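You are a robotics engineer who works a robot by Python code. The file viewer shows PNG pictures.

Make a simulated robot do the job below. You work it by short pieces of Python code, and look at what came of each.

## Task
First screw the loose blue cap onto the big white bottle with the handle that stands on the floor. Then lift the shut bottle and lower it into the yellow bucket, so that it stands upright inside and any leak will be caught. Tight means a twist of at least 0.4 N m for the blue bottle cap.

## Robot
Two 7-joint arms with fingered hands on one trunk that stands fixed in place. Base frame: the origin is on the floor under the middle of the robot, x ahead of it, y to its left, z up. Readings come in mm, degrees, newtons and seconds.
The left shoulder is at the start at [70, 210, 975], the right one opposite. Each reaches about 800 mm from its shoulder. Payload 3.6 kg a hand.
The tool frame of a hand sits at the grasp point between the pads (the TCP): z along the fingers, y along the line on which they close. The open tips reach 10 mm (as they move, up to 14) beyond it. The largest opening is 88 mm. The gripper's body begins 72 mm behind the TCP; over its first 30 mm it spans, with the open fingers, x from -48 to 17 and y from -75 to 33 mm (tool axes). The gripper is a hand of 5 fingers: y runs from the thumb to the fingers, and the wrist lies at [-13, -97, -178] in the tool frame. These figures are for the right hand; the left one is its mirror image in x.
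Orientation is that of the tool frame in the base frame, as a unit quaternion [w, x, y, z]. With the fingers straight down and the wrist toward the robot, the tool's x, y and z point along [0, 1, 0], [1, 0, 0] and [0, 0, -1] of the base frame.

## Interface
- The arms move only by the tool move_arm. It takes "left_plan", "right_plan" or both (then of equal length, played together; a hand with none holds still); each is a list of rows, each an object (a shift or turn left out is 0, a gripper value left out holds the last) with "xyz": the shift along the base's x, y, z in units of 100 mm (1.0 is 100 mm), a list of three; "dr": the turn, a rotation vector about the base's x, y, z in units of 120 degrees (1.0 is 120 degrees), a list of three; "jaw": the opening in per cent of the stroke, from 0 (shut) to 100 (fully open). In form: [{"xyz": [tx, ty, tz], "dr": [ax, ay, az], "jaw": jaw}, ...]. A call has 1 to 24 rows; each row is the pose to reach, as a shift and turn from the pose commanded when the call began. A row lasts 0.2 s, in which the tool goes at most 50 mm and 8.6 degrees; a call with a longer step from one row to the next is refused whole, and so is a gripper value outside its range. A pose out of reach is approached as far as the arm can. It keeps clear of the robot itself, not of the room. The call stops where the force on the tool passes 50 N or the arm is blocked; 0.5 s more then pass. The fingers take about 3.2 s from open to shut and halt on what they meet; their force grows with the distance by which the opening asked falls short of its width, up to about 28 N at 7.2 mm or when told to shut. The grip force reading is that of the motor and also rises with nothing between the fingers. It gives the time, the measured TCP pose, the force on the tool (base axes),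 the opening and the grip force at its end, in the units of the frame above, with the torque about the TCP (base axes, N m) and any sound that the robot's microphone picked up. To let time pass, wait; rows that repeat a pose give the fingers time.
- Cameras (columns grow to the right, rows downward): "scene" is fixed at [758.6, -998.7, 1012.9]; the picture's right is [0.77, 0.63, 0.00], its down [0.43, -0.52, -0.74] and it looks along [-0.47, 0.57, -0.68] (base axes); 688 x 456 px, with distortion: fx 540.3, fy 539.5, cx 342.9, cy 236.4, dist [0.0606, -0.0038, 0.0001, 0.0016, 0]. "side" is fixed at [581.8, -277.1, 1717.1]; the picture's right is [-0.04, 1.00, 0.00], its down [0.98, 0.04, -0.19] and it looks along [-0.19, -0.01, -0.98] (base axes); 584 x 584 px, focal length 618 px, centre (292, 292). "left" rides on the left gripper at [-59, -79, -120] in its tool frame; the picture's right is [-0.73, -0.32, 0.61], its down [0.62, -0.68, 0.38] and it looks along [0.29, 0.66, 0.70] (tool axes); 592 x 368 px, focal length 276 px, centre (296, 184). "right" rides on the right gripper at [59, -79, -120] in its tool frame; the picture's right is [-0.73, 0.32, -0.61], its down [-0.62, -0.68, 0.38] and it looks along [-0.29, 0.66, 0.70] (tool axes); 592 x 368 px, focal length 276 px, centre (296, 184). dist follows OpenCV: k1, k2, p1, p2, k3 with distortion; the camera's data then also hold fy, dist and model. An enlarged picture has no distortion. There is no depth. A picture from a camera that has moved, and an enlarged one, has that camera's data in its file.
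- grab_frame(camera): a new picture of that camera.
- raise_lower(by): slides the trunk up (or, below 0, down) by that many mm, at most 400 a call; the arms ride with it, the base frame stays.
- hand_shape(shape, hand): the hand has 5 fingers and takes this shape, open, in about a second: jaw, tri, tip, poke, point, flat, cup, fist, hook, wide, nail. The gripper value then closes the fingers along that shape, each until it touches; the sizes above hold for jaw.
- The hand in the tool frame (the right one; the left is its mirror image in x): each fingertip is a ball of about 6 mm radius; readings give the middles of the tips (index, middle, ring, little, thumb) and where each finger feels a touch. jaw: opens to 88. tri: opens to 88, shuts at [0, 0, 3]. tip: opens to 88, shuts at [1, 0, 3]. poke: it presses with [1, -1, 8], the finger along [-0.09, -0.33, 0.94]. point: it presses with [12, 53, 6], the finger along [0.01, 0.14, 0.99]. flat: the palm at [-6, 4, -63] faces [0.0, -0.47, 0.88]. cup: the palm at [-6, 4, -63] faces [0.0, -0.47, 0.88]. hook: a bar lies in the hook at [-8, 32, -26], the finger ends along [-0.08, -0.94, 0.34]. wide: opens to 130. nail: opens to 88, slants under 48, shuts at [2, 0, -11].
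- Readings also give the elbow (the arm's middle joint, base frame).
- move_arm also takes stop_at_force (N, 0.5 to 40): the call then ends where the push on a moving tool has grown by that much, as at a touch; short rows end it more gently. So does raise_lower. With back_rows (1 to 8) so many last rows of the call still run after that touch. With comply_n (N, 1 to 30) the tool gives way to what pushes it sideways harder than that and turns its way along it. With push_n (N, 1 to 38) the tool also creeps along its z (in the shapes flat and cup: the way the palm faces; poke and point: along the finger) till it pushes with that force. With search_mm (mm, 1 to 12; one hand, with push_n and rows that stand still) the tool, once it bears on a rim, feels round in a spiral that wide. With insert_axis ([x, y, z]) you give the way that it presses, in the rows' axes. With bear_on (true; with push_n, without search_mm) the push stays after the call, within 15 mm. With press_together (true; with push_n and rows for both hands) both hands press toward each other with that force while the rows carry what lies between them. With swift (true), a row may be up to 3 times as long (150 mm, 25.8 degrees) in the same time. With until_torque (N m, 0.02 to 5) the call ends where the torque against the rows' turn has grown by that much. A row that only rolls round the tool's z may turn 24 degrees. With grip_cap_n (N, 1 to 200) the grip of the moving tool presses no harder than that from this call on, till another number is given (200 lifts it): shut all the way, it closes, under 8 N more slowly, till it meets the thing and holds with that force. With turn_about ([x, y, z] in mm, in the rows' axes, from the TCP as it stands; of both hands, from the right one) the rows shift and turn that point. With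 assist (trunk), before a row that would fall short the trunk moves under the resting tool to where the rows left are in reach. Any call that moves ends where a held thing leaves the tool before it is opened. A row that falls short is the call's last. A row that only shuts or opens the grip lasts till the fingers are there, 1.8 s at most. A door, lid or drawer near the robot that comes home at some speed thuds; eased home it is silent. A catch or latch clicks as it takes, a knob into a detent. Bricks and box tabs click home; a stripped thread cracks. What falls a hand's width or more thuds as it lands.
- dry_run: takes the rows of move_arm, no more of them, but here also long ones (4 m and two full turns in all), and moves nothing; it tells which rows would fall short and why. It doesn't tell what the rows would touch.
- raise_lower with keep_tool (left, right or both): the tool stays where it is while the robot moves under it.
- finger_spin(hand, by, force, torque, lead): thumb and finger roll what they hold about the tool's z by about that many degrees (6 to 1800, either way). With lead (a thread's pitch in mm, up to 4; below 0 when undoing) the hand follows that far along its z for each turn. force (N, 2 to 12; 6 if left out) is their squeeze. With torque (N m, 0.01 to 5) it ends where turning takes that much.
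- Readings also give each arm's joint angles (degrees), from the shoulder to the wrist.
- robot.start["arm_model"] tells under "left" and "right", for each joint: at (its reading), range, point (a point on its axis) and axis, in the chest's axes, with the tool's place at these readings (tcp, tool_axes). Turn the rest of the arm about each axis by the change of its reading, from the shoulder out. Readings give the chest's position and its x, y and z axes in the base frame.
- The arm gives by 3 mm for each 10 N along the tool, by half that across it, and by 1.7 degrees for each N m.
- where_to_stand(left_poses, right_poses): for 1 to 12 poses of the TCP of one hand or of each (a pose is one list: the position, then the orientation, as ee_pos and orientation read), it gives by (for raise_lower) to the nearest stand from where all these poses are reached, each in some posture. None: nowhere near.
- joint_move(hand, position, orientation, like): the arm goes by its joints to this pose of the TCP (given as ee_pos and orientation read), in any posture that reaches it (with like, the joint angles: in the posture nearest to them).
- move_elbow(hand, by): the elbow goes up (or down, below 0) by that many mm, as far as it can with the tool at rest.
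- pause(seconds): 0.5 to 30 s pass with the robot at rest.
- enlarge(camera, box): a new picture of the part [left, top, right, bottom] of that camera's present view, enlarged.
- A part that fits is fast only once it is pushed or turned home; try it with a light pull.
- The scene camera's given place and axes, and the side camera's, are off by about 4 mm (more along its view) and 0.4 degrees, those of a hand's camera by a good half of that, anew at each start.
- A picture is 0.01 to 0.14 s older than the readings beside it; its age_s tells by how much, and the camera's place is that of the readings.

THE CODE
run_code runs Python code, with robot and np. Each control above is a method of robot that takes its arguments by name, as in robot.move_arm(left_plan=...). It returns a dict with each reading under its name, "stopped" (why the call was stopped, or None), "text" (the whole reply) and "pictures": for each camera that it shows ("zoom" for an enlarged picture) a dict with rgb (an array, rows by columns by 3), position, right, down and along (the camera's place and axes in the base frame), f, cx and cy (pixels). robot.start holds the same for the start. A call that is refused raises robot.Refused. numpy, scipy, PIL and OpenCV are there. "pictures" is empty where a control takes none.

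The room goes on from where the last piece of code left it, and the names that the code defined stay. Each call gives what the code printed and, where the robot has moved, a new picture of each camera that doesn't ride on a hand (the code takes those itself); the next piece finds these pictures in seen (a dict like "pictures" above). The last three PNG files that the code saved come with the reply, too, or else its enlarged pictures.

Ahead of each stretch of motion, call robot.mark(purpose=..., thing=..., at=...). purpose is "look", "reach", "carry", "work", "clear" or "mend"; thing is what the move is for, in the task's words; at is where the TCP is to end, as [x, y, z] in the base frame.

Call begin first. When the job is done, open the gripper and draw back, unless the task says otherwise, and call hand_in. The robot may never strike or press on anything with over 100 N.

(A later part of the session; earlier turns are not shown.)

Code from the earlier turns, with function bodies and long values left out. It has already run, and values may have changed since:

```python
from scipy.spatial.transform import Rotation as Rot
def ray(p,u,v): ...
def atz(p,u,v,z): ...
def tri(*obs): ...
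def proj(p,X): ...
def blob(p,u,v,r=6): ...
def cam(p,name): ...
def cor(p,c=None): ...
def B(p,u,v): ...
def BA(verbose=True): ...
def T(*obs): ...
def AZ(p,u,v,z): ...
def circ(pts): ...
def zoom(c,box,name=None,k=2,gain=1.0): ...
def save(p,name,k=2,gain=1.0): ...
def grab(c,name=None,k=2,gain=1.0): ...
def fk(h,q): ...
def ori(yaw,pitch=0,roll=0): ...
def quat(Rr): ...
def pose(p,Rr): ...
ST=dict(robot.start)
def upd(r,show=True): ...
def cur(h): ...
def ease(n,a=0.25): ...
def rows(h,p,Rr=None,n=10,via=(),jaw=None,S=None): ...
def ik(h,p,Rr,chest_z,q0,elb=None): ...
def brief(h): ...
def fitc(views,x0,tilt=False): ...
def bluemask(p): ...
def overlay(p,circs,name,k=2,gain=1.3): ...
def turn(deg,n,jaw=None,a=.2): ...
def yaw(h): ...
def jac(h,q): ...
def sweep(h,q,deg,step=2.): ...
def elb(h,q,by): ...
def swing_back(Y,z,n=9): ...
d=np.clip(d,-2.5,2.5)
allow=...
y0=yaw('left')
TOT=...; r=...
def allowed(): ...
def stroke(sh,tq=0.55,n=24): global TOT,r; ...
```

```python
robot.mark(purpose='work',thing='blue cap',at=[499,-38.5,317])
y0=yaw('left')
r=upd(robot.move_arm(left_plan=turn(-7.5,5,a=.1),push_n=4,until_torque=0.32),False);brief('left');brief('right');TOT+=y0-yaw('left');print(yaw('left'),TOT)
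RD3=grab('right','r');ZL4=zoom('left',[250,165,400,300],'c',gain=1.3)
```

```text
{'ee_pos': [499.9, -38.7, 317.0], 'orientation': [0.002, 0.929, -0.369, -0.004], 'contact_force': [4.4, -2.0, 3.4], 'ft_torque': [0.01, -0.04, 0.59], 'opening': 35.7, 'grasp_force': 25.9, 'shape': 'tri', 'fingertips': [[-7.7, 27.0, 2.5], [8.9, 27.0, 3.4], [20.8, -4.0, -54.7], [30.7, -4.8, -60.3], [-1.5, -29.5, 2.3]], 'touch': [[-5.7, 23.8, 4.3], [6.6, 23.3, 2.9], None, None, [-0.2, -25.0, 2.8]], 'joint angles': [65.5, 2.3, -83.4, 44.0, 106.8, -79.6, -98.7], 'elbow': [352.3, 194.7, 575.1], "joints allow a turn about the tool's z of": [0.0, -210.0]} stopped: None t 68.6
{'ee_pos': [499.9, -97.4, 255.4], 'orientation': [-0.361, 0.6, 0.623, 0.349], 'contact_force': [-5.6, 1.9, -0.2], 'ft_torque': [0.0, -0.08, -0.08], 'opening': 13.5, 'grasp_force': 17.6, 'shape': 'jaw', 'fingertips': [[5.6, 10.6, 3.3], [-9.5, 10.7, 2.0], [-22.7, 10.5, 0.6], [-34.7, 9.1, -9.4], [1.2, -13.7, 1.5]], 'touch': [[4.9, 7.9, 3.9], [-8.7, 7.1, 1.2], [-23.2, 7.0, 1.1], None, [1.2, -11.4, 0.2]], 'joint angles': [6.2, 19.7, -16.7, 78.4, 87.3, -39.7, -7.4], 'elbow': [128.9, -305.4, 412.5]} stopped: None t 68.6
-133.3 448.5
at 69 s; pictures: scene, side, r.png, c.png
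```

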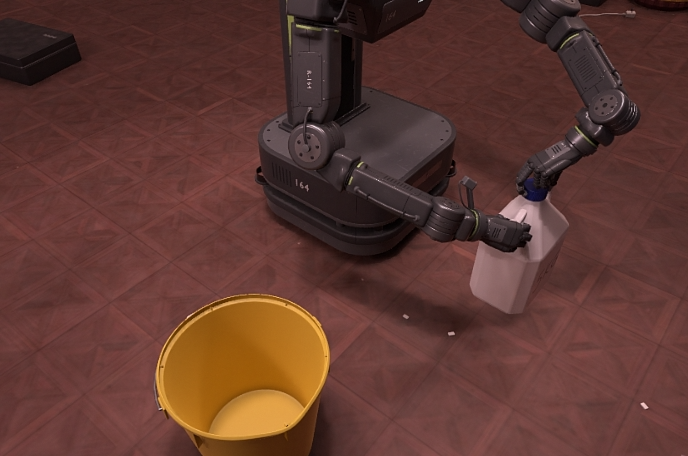

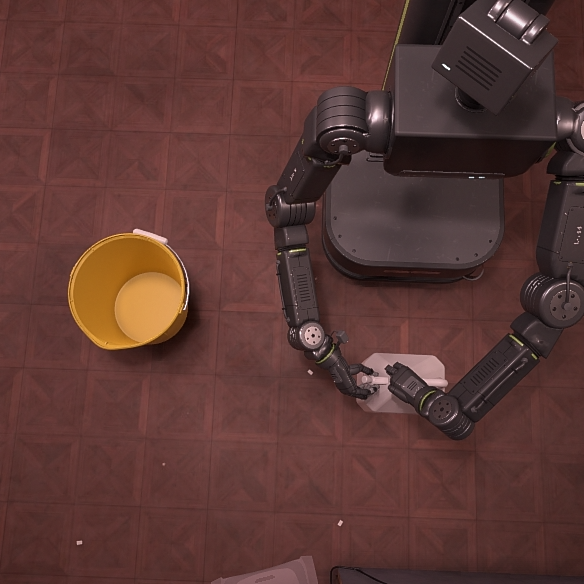

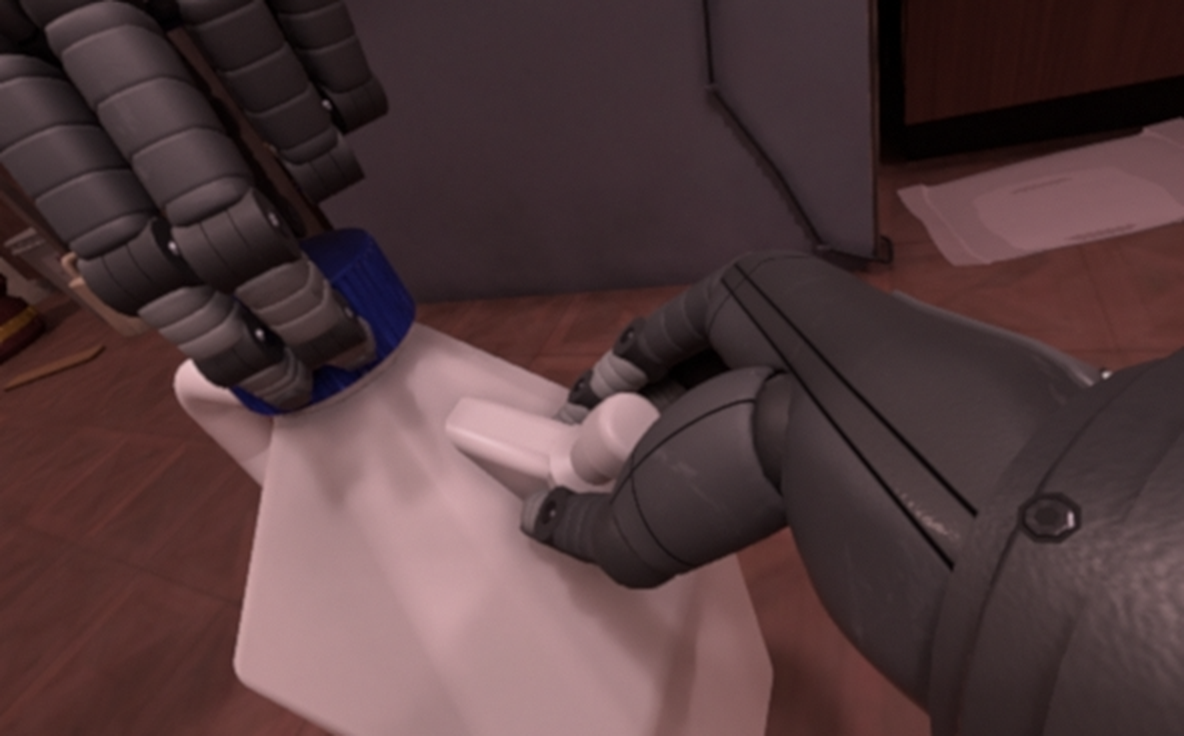

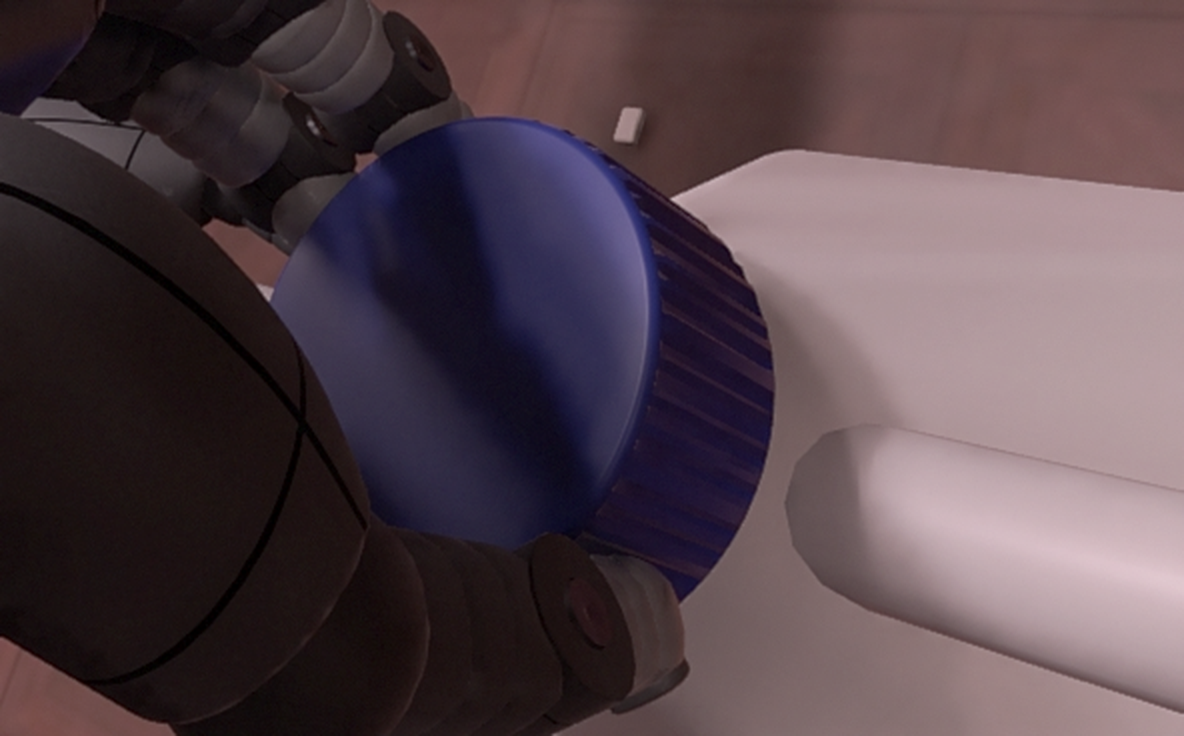

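```python
robot.mark(purpose='work',thing='blue cap',at=[504,-97.3,255.5])
r=upd(robot.move_arm(right_plan=turn(4,4,a=.1),turn_about=[0,58.5,0]))
RD3=grab('right','r');ZD=zoom('side',[355,333,452,430],'a',gain=1.2)
```

```text
time_s: 69.8
left_ee_pos: [500.6, -38.3, 317.5]
left_orientation: [0.001, 0.93, -0.368, -0.004]
left_contact_force: [5.0, -2.8, 3.0]
left_ft_torque: [-0.02, -0.01, 0.68]
left_opening: 35.7
left_grasp_force: 25.4
left_shape: tri
left_fingertips: [[-8.3, 26.5, 3.1], [8.9, 27.0, 3.4], [20.8, -4.0, -54.7], [30.7, -4.8, -60.3], [1.6, -28.9, 1.7]]
left_touch: [[-6.2, 24.6, 3.0], [6.9, 22.8, 3.2], -, -, [1.4, -26.1, 2.2]]
left_joint angles: [65.5, 2.3, -83.4, 43.9, 106.7, -79.6, -98.6]
left_elbow: [352.3, 194.7, 575.1]
right_ee_pos: [502.0, -94.9, 254.7]
right_orientation: [-0.371, 0.579, 0.641, 0.341]
right_contact_force: [-7.9, 2.7, -0.4]
right_ft_torque: [0.02, -0.12, -0.21]
right_opening: 13.1
right_grasp_force: 17.9
right_shape: jaw
right_fingertips: [[5.6, 10.6, 3.3], [-8.4, 11.6, 2.2], [-24.0, 10.4, 0.4], [-34.7, 9.1, -9.4], [0.8, -15.3, 2.1]]
right_touch: [[4.9, 6.6, 3.5], [-7.8, 7.7, 3.2], [-23.4, 5.4, -0.7], -, [1.3, -13.2, -3.1]]
right_joint angles: [8.7, 19.6, -16.8, 75.1, 89.9, -43.6, -11.2]
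right_elbow: [141.6, -304.4, 417.7]
right joints allow a turn about the tool's z of: [130.0, -50.0]
trunk travel left (down, up): [-236.0, 704.0]
chest position: [1.7, -0.9, 699.6]
chest axes: [[1.0, 0.0, -0.0027], [0.0, 1.0, 0.0008], [0.0027, -0.0008, 1.0]]
at 70 s; pictures: scene, side, r.png, a.png
```

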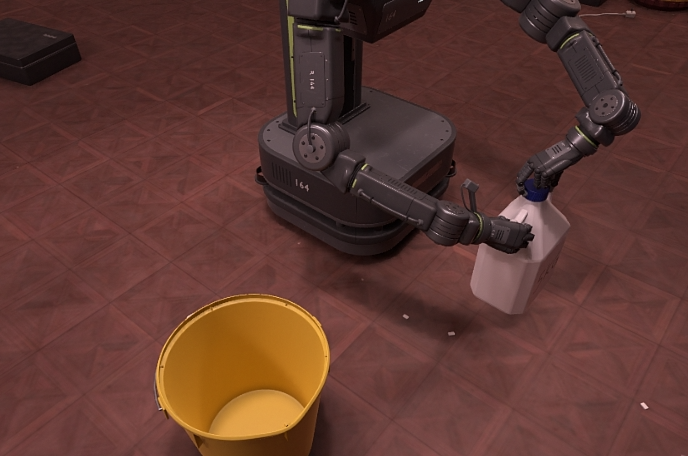

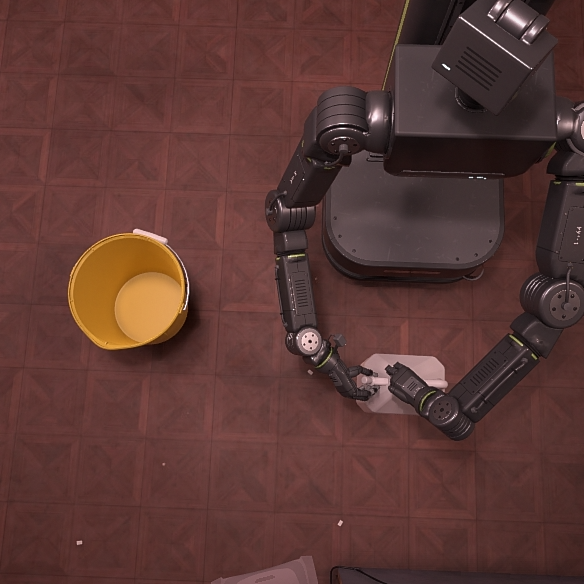

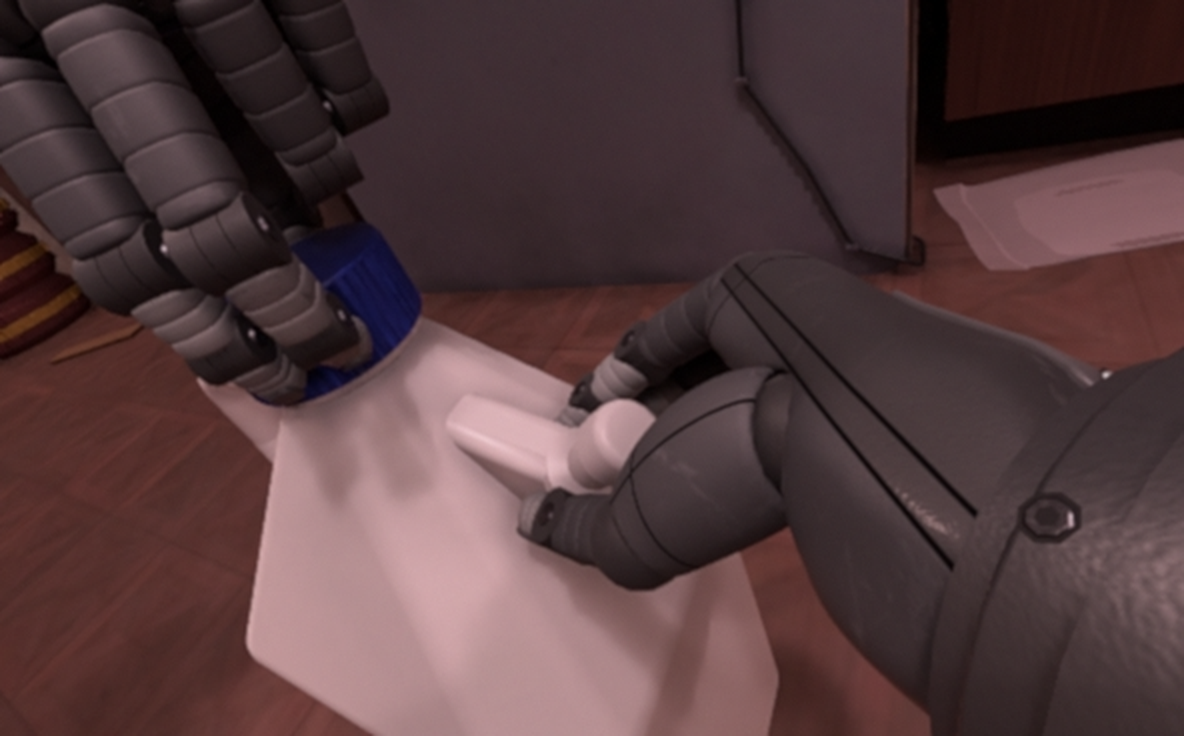

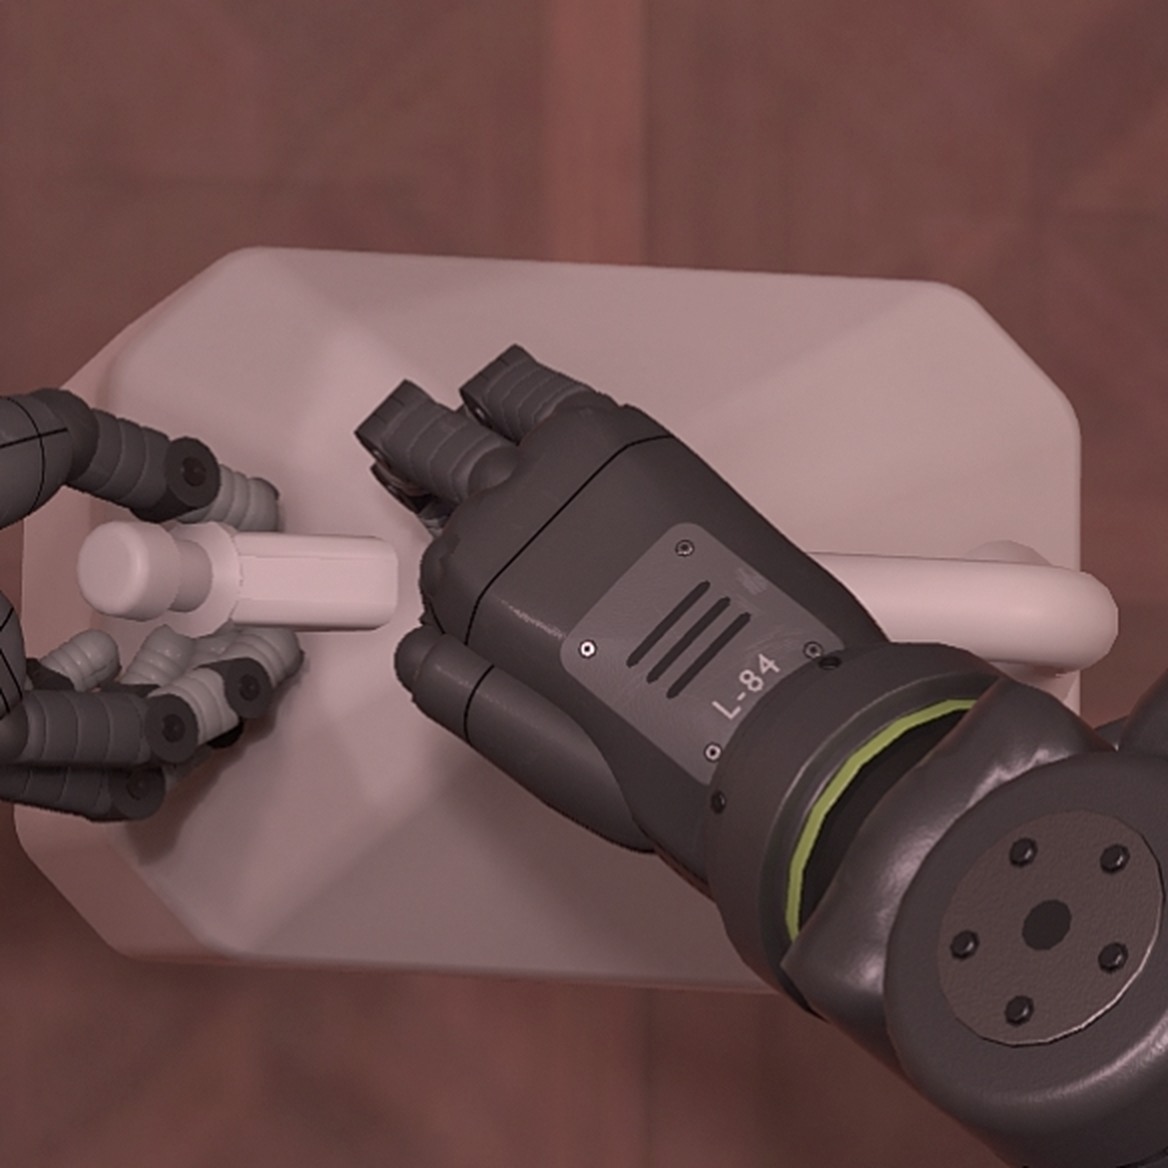

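```python
N=18
Sl=np.r_[ease(13),np.ones(N-13)]
pl=[{'jaw':80}]+rows('left',[390,270,420],ori(-60),via=[[500,-36,400],[480,40,430]],S=Sl)
Sr=ease(N,.25)
pr=rows('right',[500,-42,360],ori(75),via=[[505,-215,320],[502,-140,410]],S=Sr)
rv=np.array(pr[-1]['dr']);Sq=np.r_[0,0,0,ease(N-3,.25)]
for i,q in enumerate(pr):
    q['dr']=(rv*Sq[i]).tolist()
    if i>=5:q['jaw']=100
pr=[{'jaw':55}]+pr
print(robot.dry_run(left_plan=pl,right_plan=pr)['text'])
def poses(h,plan):
    p0,R0_=cur(h);return [(p0+100*np.array(q.get('xyz',[0,0,0])),Rot.from_rotvec(120*np.array(q.get('dr',[0,0,0.])),degrees=True)*R0_) for q in plan]
def segd(Pn,a,b):
    a=np.array(a,float);b=np.array(b,float);t=np.clip((Pn-a)@(b-a)/((b-a)@(b-a)),0,1);return np.linalg.norm(Pn-a-t[:,None]*(b-a),axis=1)
HP=np.array([[x,y,z] for x in(5,-9,-23,-36) for y in (30,50) for z in (3,-25)]+[[0,y,z] for y in(-31,-50) for z in (3,-25,-60)]+[[59,-79,-120],[-13,-97,-178],[-15,0,-70],[-15,-50,-120]],float)
for (a,A),(b,Bq) in zip(poses('left',pl),poses('right',pr)):
    PR=b+Bq.apply(HP);PL=a+A.apply(HP*[-1,1,1])
    print(a,b,'spout %.0f cap %.0f hands %.0f'%(segd(PR,[501,-105,250],[501,-122,274]).min()-17,segd(PR,[500,-38,300],[500,-38,320]).min()-32,np.linalg.norm(PR[:,None]-PL[None],axis=2).min()))
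q=np.array(ST['right_joint angles'])
for p,y,cz in [([500,-39,315],75,700),([500,-400,615],25,1000),([282,-689,615],-25,1000),([282,-689,320],-25,770)]:
    q,e,el=ik('right',p,ori(y),cz,q);print(p,q,round(e,1),el)
```

```text
every row is in reach
left fingertips at the last pose, as now bent (base frame): [[393.0, 243.0, 415.0], [408.0, 251.0, 415.0], [404.0, 283.0, 473.0], [412.0, 289.0, 478.0], [375.0, 296.0, 416.0]]
right fingertips at the last pose, as now bent (base frame): [[500.0, -32.0, 358.0], [513.0, -35.0, 359.0], [527.0, -40.0, 361.0], [539.0, -44.0, 371.0], [498.0, -58.0, 359.0]]
[500.6 -38.3 317.5] [502.  -94.9 254.7] spout 11 cap 40 hands 55
[500.5 -38.  323.4] [502.  -96.6 255.7] spout 11 cap 40 hands 61
[499.8 -35.2 341.1] [ 502.2 -101.8  258.6] spout 11 cap 43 hands 76
[496.2 -23.  367.8] [ 502.4 -110.2  263.9] spout 13 cap 47 hands 100
[487.2   5.3 392.3] [ 502.6 -121.6  271.9] spout 13 cap 53 hands 132
[475.8  39.4 406.3] [ 502.9 -135.   283.7] spout 16 cap 62 hands 161
[463.3  75.2 414.3] [ 503.2 -146.3  297.5] spout 25 cap 70 hands 193
[450.2 111.3 418.7] [ 503.3 -154.3  313.5] spout 37 cap 74 hands 225
[436.8 147.6 421. ] [ 503.2 -156.7  331.1] spout 50 cap 74 hands 255
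[423.2 183.9 421.8] [ 502.9 -151.8  348.1] spout 61 cap 69 hands 281
[409.4 220.  421.6] [ 502.5 -140.1  361.5] spout 70 cap 61 hands 304
[398.7 247.8 420.9] [ 502.  -124.5  370. ] spout 76 cap 51 hands 313
[392.2 264.5 420.2] [ 501.5 -107.1  374. ] spout 78 cap 41 hands 309
[390. 270. 420.] [501.1 -89.3 374.2] spout 78 cap 31 hands 294
[390. 270. 420.] [500.6 -71.6 371.2] spout 76 cap 21 hands 275
[390. 270. 420.] [500.3 -58.4 367.2] spout 74 cap 16 hands 260
[390. 270. 420.] [500.1 -49.2 363.4] spout 73 cap 14 hands 248
[390. 270. 420.] [500.  -43.8 360.9] spout 73 cap 13 hands 242
[390. 270. 420.] [500. -42. 360.] spout 73 cap 13 hands 240
[500, -39, 315] [ 34.6  22.6 -45.   87.6  61.1 -68.1 -37.6] 0.0 [ 252.1 -309.2  472.8]
[500, -400, 615] [  8.3  52.5 -10.1  87.6  68.3 -54.6 -25.8] 0.0 [ 125.8 -450.4  816.3]
[282, -689, 615] [-28.9  45.8  47.4  75.2  64.6 -53.7 -22.3] 0.0 [  -8.9 -445.1  817.7]
[282, -689, 320] [-21.   43.3  40.9  63.5  65.7 -47.  -31.8] 0.0 [  14.9 -434.4  566.7]
at 70 s; pictures: scene, side
```

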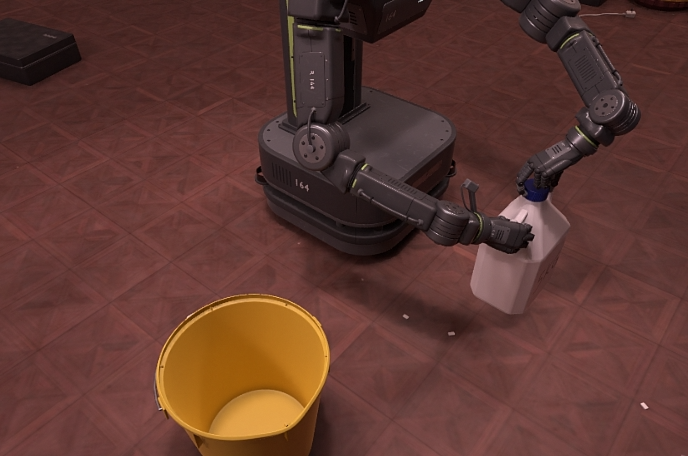

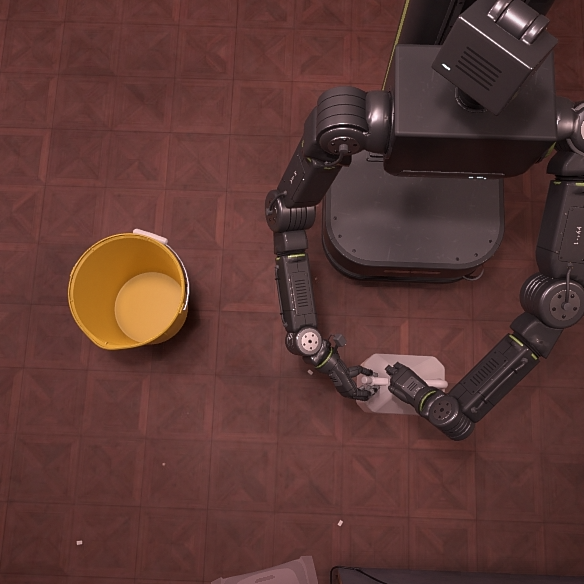

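```python
robot.mark(purpose='clear',thing='blue cap',at=[390,270,420])
r=upd(robot.move_arm(left_plan=pl[:1],right_plan=pr[:1]),False);brief('left');brief('right')
if r['left_opening']>58 and r['right_opening']>35:
    robot.mark(purpose='reach',thing='big white bottle',at=[500,-39,315])
    r=upd(robot.move_arm(left_plan=pl[1:],right_plan=pr[1:]),False);brief('left')
    if r['stopped'] is None:r=upd(robot.hand_shape(shape='tri',hand='right'),False)
    brief('right')
RD4=grab('right','r');ZD=zoom('side',[355,333,452,430],'a',gain=1.2);ZA=zoom('scene',[490,150,590,240],'b',gain=1.3)
```

```text
{'ee_pos': [501.4, -37.8, 317.7], 'orientation': [0.0, 0.933, -0.36, -0.006], 'contact_force': [-0.1, 0.4, -0.5], 'mean force': [-0.06, -0.32, -0.03], 'ft_torque': [0.0, 0.01, -0.01], 'opening': 68.3, 'grasp_force': 0.1, 'shape': 'tri', 'fingertips': [[-6.6, 41.1, 2.4], [6.8, 42.0, 3.3], [21.0, -6.1, -46.8], [30.1, -7.2, -51.9], [-0.2, -41.6, 2.1]], 'joint angles': [65.4, 2.7, -83.1, 44.4, 106.6, -79.2, -97.7], 'elbow': [351.0, 195.4, 574.7], "joints allow a turn about the tool's z of": [0.0, -210.0]} stopped: None t 72.8
{'ee_pos': [502.2, -95.1, 254.9], 'orientation': [-0.37, 0.581, 0.64, 0.341], 'contact_force': [0.1, 0.1, 0.4], 'mean force': [-0.71, 0.1, -0.09], 'ft_torque': [-0.01, 0.0, 0.0], 'opening': 48.8, 'grasp_force': 0.0, 'shape': 'jaw', 'fingertips': [[5.5, 30.1, 2.8], [-10.1, 29.9, 2.4], [-22.8, 30.3, 0.0], [-36.1, 32.2, -10.3], [-0.1, -30.1, 2.8]], 'joint angles': [8.6, 19.6, -16.7, 75.2, 89.9, -43.4, -11.2], 'elbow': [142.7, -306.1, 415.7], "joints allow a turn about the tool's z of": [130.0, -50.0]} stopped: None t 72.8
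{'ee_pos': [386.7, 270.9, 420.1], 'orientation': [0.0, 0.97, 0.244, 0.001], 'contact_force': [-1.1, -0.3, -0.6], 'ft_torque': [0.0, -0.01, 0.0], 'opening': 68.3, 'grasp_force': 0.0, 'shape': 'tri', 'fingertips': [[-6.6, 41.1, 2.4], [6.8, 42.0, 3.3], [20.7, -6.3, -46.2], [30.1, -7.2, -51.9], [-0.2, -41.6, 2.1]], 'joint angles': [68.0, 86.2, -87.7, 123.6, 98.0, -41.5, -34.2], 'elbow': [116.2, 513.8, 682.9], "joints allow a turn about the tool's z of": [140.0, -80.0]} stopped: None t 77.3
{'ee_pos': [503.6, -43.4, 362.5], 'orientation': [-0.001, 0.131, 0.991, -0.005], 'contact_force': [0.1, -0.1, 0.2], 'ft_torque': [-0.04, 0.03, 0.0], 'opening': 81.9, 'grasp_force': 0.0, 'shape': 'tri', 'fingertips': [[7.1, 48.2, 2.9], [-8.5, 49.7, 4.2], [-21.1, -6.3, -42.0], [-31.0, -8.8, -46.1], [0.1, -49.8, 0.5]], 'joint angles': [42.6, 28.1, -51.3, 93.2, 66.8, -68.7, -29.9], 'elbow': [274.1, -334.3, 504.6]} stopped: None t 78.2
at 79 s; pictures: scene, side, r.png, a.png, b.png
```

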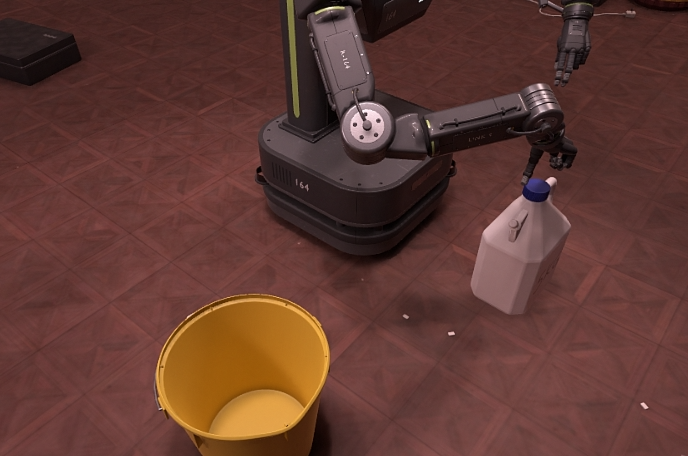

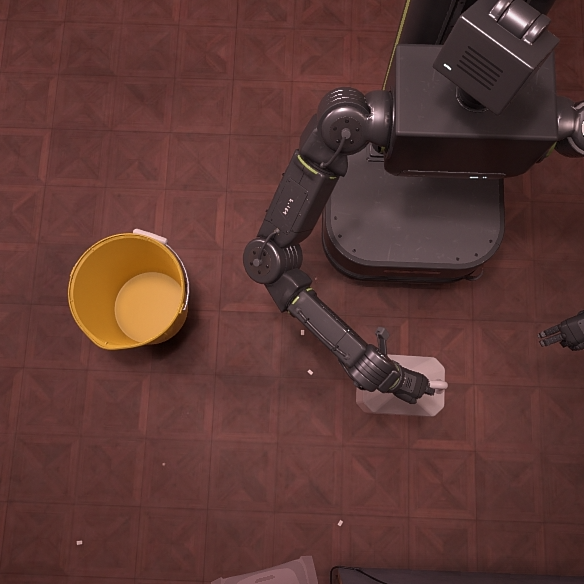

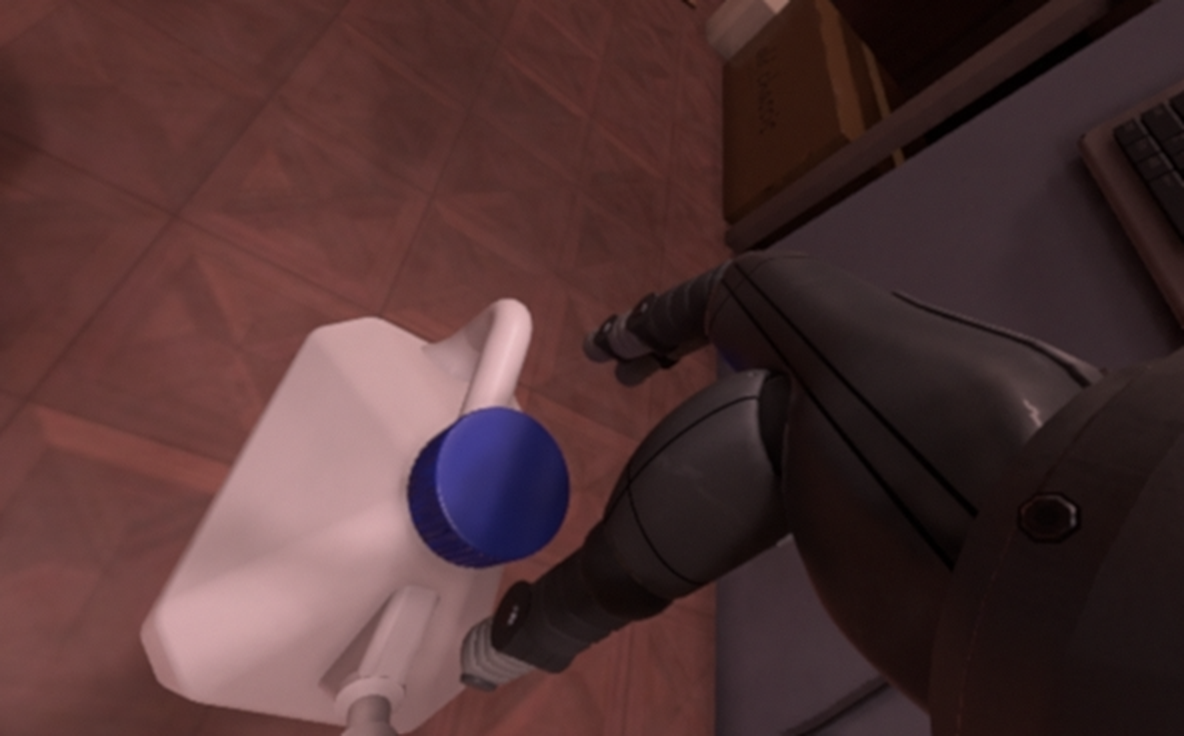

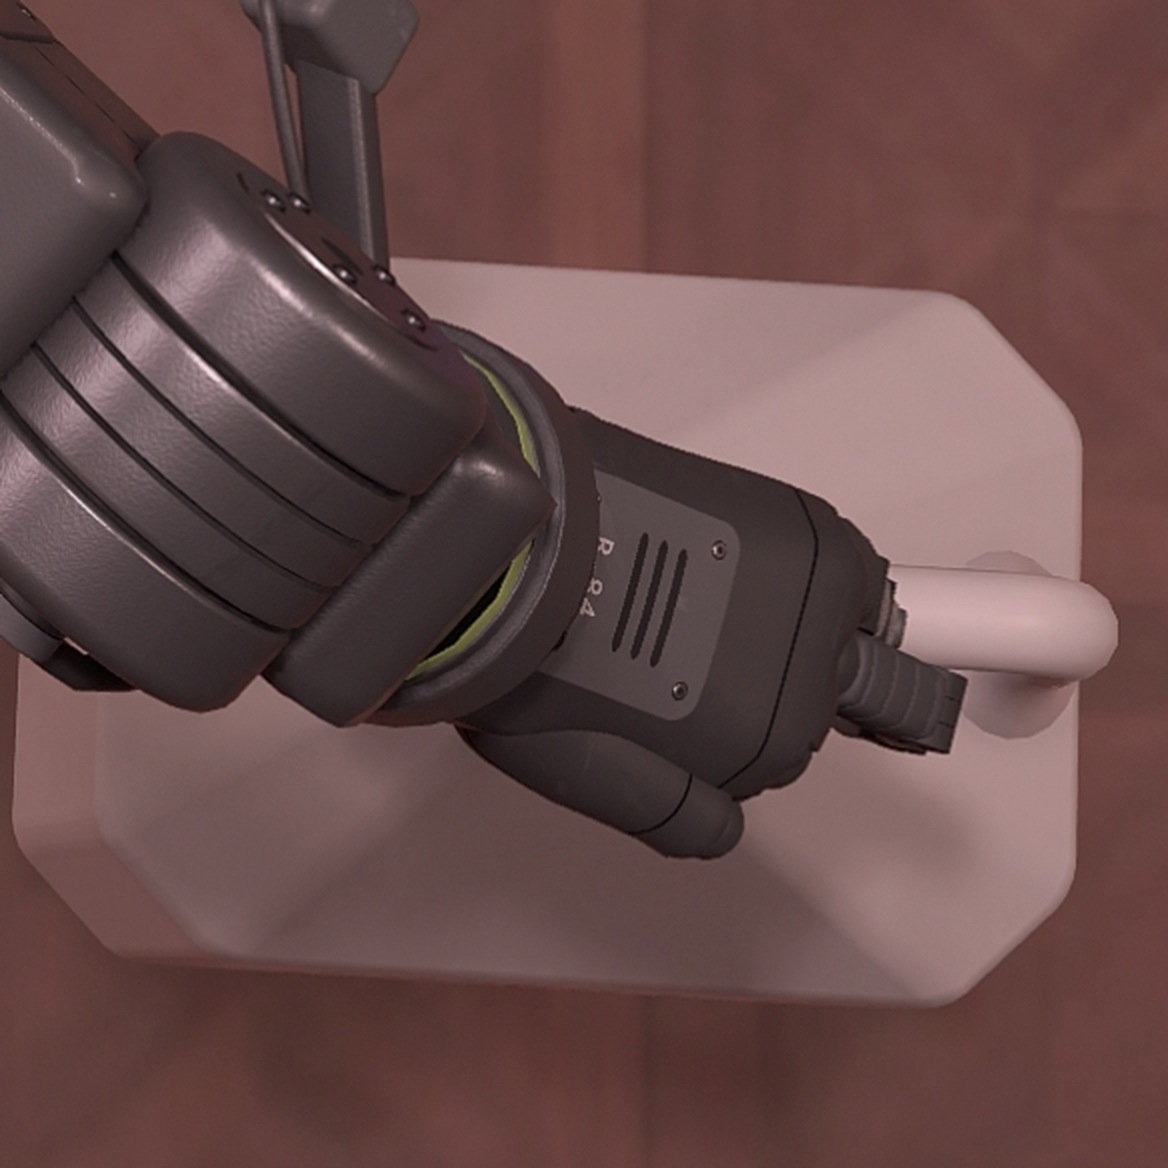

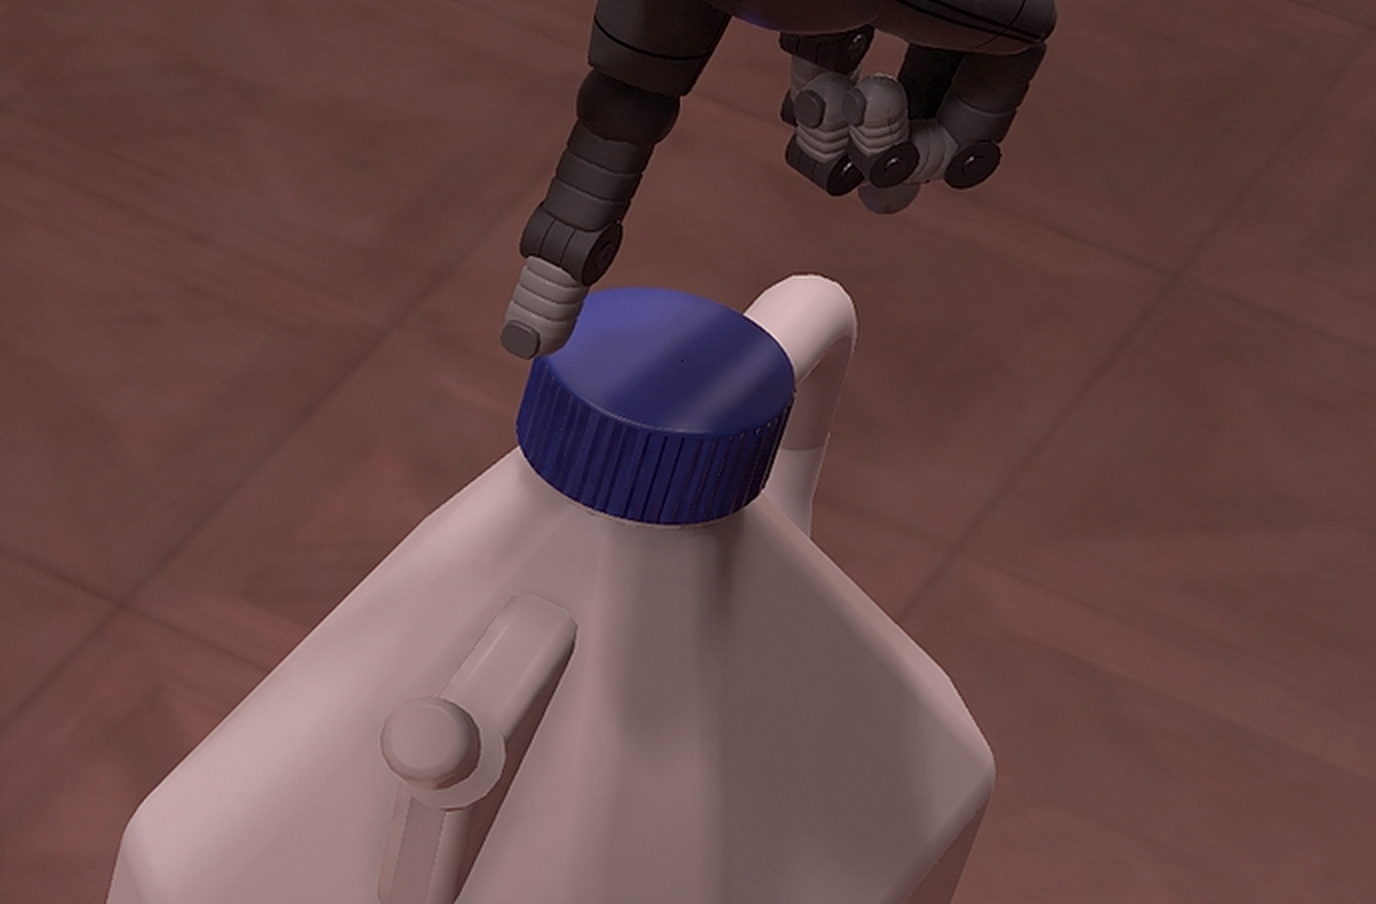

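```python
cR=[(436,478),(455,425),(500,407),(545,428),(569,485),(552,540),(505,563),(458,535)]
cS=[(590,295),(645,287),(720,305),(770,340),(794,385),(765,422),(695,435),(610,418),(555,380)]
for z in (323,324,325):print(z,circ([AZ(RD4,u/2,v/2,z) for u,v in cR])[:2],circ([AZ(ZA,u/2,v/2,z) for u,v in cS])[:2])
e1=[AZ(ZD,u/2,v/2,188) for u,v in [(420,259),(920,289)]];e2=[AZ(ZD,u/2,v/2,188) for u,v in [(260,958),(900,1000)]];e3=[AZ(ZD,u/2,v/2,188) for u,v in [(1082,470),(1075,860)]]
print(e1,e2,e3,AZ(ZD,98/2,760/2,188))
print('yaw',-np.degrees(np.arctan2(e1[1][0]-e1[0][0],e1[1][1]-e1[0][1])))
```

```text
323 (array([501.9, -37.5]), np.float64(25.5)) (array([500.2, -36.5]), np.float64(25.4))
324 (array([501.5, -37.9]), np.float64(25.3)) (array([500.6, -37.9]), np.float64(25.3))
325 (array([501. , -38.3]), np.float64(25.2)) (array([501. , -39.3]), np.float64(25.3))
[array([429.2, -51.7, 188. ]), array([431.7,  50.1, 188. ])] [array([570.3, -83. , 188. ]), array([574.,  45., 188.])] [array([467.3,  82.6, 188. ]), array([545.2,  80.2, 188. ])] [ 532.3 -115.9  188. ]
yaw -1.431887699023422
at 79 s; pictures: none, as the robot has not moved
```

```python
robot.mark(purpose='reach',thing='big white bottle',at=[501.4,-38,314.5])
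r=upd(robot.move_arm(right_plan=rows('right',[501.6,-38.3,314.8],ori(75),n=6,jaw=74)),False);brief('right')
if r['stopped'] is None and np.linalg.norm(r['right_contact_force'])<3 and np.linalg.norm(cur('right')[0]-[501.4,-38,314.5])<3.5:
    r=upd(robot.move_arm(right_plan=[{'jaw':0}],grip_cap_n=200),False);brief('right')
RD5=grab('right','r');G0=cur('right');ZA=zoom('scene',[490,150,590,240],'b',gain=1.3);LE=grab('left','l')
```

```text
{'ee_pos': [499.3, -39.0, 313.0], 'orientation': [0.002, 0.127, 0.992, -0.002], 'contact_force': [-1.2, -2.3, -0.6], 'ft_torque': [0.0, 0.01, -0.02], 'opening': 58.7, 'grasp_force': 0.0, 'shape': 'tri', 'fingertips': [[7.4, 39.2, 4.8], [-9.0, 32.5, 2.9], [-20.4, -5.8, -47.2], [-30.5, -6.1, -53.4], [-0.5, -27.1, 3.5]], 'touch': [None, [-7.6, 26.5, 2.9], None, None, [0.5, -22.9, 3.0]], 'joint angles': [39.1, 26.4, -52.9, 88.2, 65.3, -63.3, -34.8], 'elbow': [261.2, -323.5, 488.9], "joints allow a turn about the tool's z of": [70.0, -80.0]} stopped: None t 81.2
{'ee_pos': [499.8, -37.1, 314.2], 'orientation': [0.002, 0.127, 0.992, -0.002], 'contact_force': [-1.3, 3.3, 0.0], 'mean force': [-0.39, 1.0, 0.18], 'ft_torque': [0.04, 0.02, 0.08], 'opening': 36.5, 'grasp_force': 28.1, 'shape': 'tri', 'fingertips': [[6.7, 26.8, 4.2], [-8.3, 27.9, 2.9], [-20.2, -5.9, -52.2], [-30.8, -5.7, -57.5], [0.5, -28.0, 3.6]], 'touch': [[5.9, 24.0, 3.5], [-7.6, 25.0, 2.9], None, None, [-0.2, -24.5, 3.0]], 'joint angles': [39.1, 26.3, -52.9, 88.1, 65.4, -63.3, -34.9], 'elbow': [261.8, -326.2, 487.5], "joints allow a turn about the tool's z of": [70.0, -80.0]} stopped: None t 83.3
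at 83 s; pictures: scene, side, r.png, b.png, l.png
```

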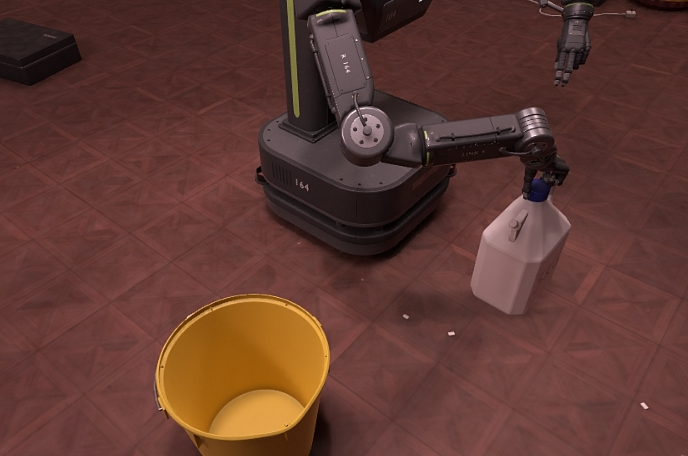

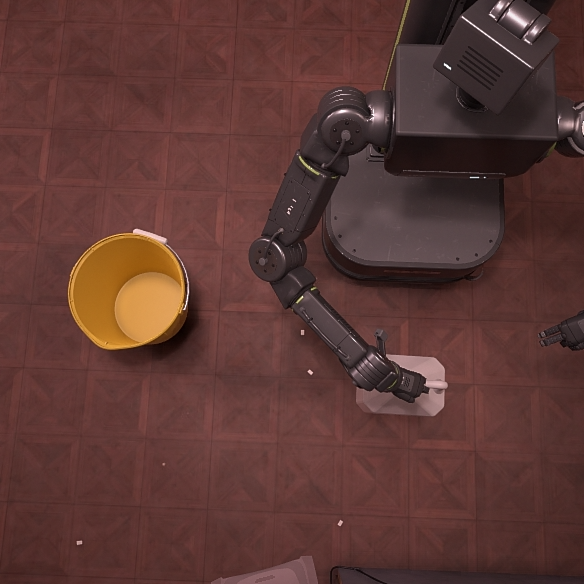

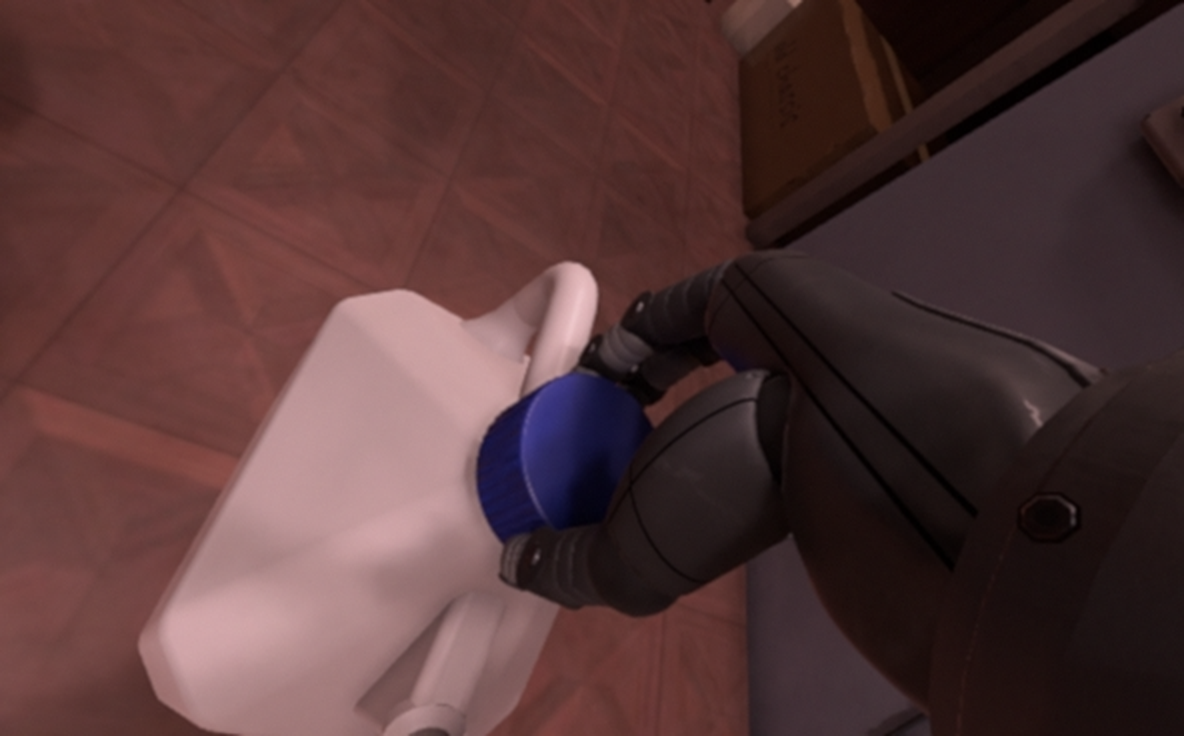

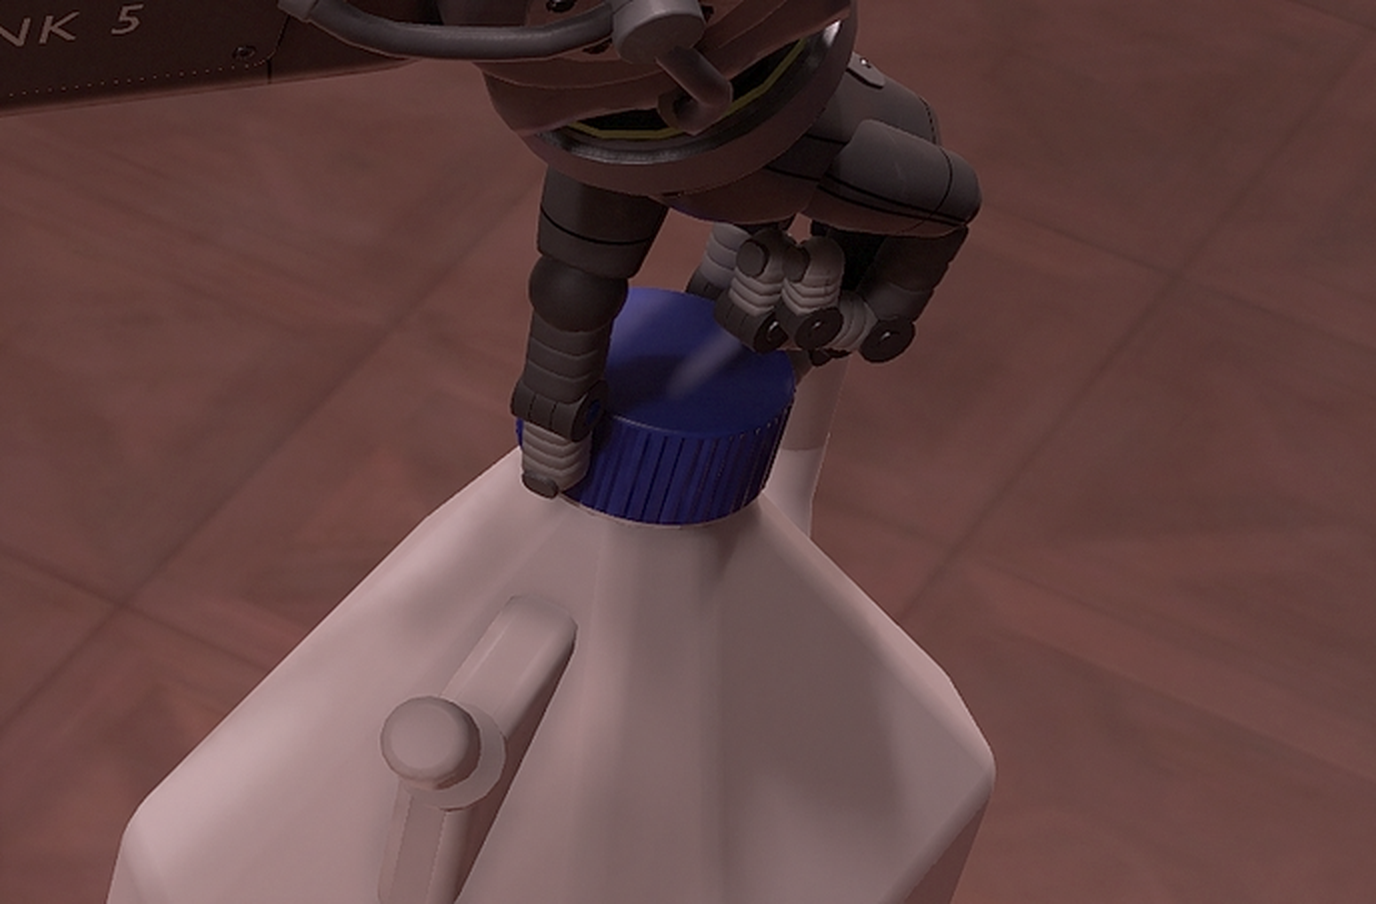

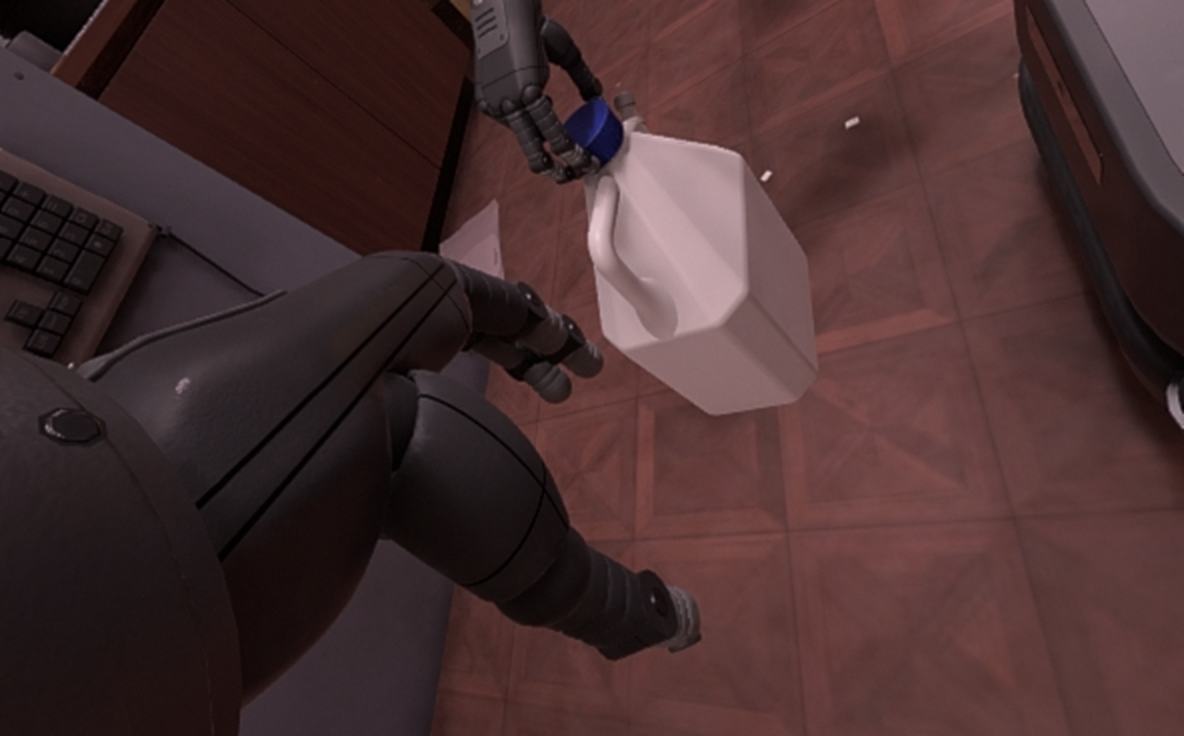

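```python
robot.mark(purpose='carry',thing='big white bottle',at=[283,-689,325])
r=upd(robot.move_arm(right_plan=[{'xyz':[0,0,.22*s]} for s in ease(5,.4)]),False);brief('right')
RD6=grab('right','r');LE2=grab('left','l')
```

```text
{'ee_pos': [500.1, -39.4, 334.9], 'orientation': [0.002, 0.127, 0.992, -0.004], 'contact_force': [0.2, 1.8, -21.8], 'ft_torque': [-0.07, 0.03, 0.01], 'opening': 32.5, 'grasp_force': 27.6, 'shape': 'tri', 'fingertips': [[6.6, 24.1, 3.8], [-7.8, 26.6, 3.6], [-21.1, -3.5, -54.8], [-30.5, -3.9, -58.5], [-0.8, -27.0, 3.0]], 'touch': [[5.9, 21.9, 3.4], [-8.0, 24.6, 4.9], None, None, [0.0, -24.8, 3.2]], 'joint angles': [40.6, 27.0, -52.3, 90.8, 65.6, -65.8, -32.4], 'elbow': [267.7, -329.4, 494.6], "joints allow a turn about the tool's z of": [70.0, -80.0]} stopped: None t 85.0
at 86 s; pictures: scene, side, r.png, l.png
```

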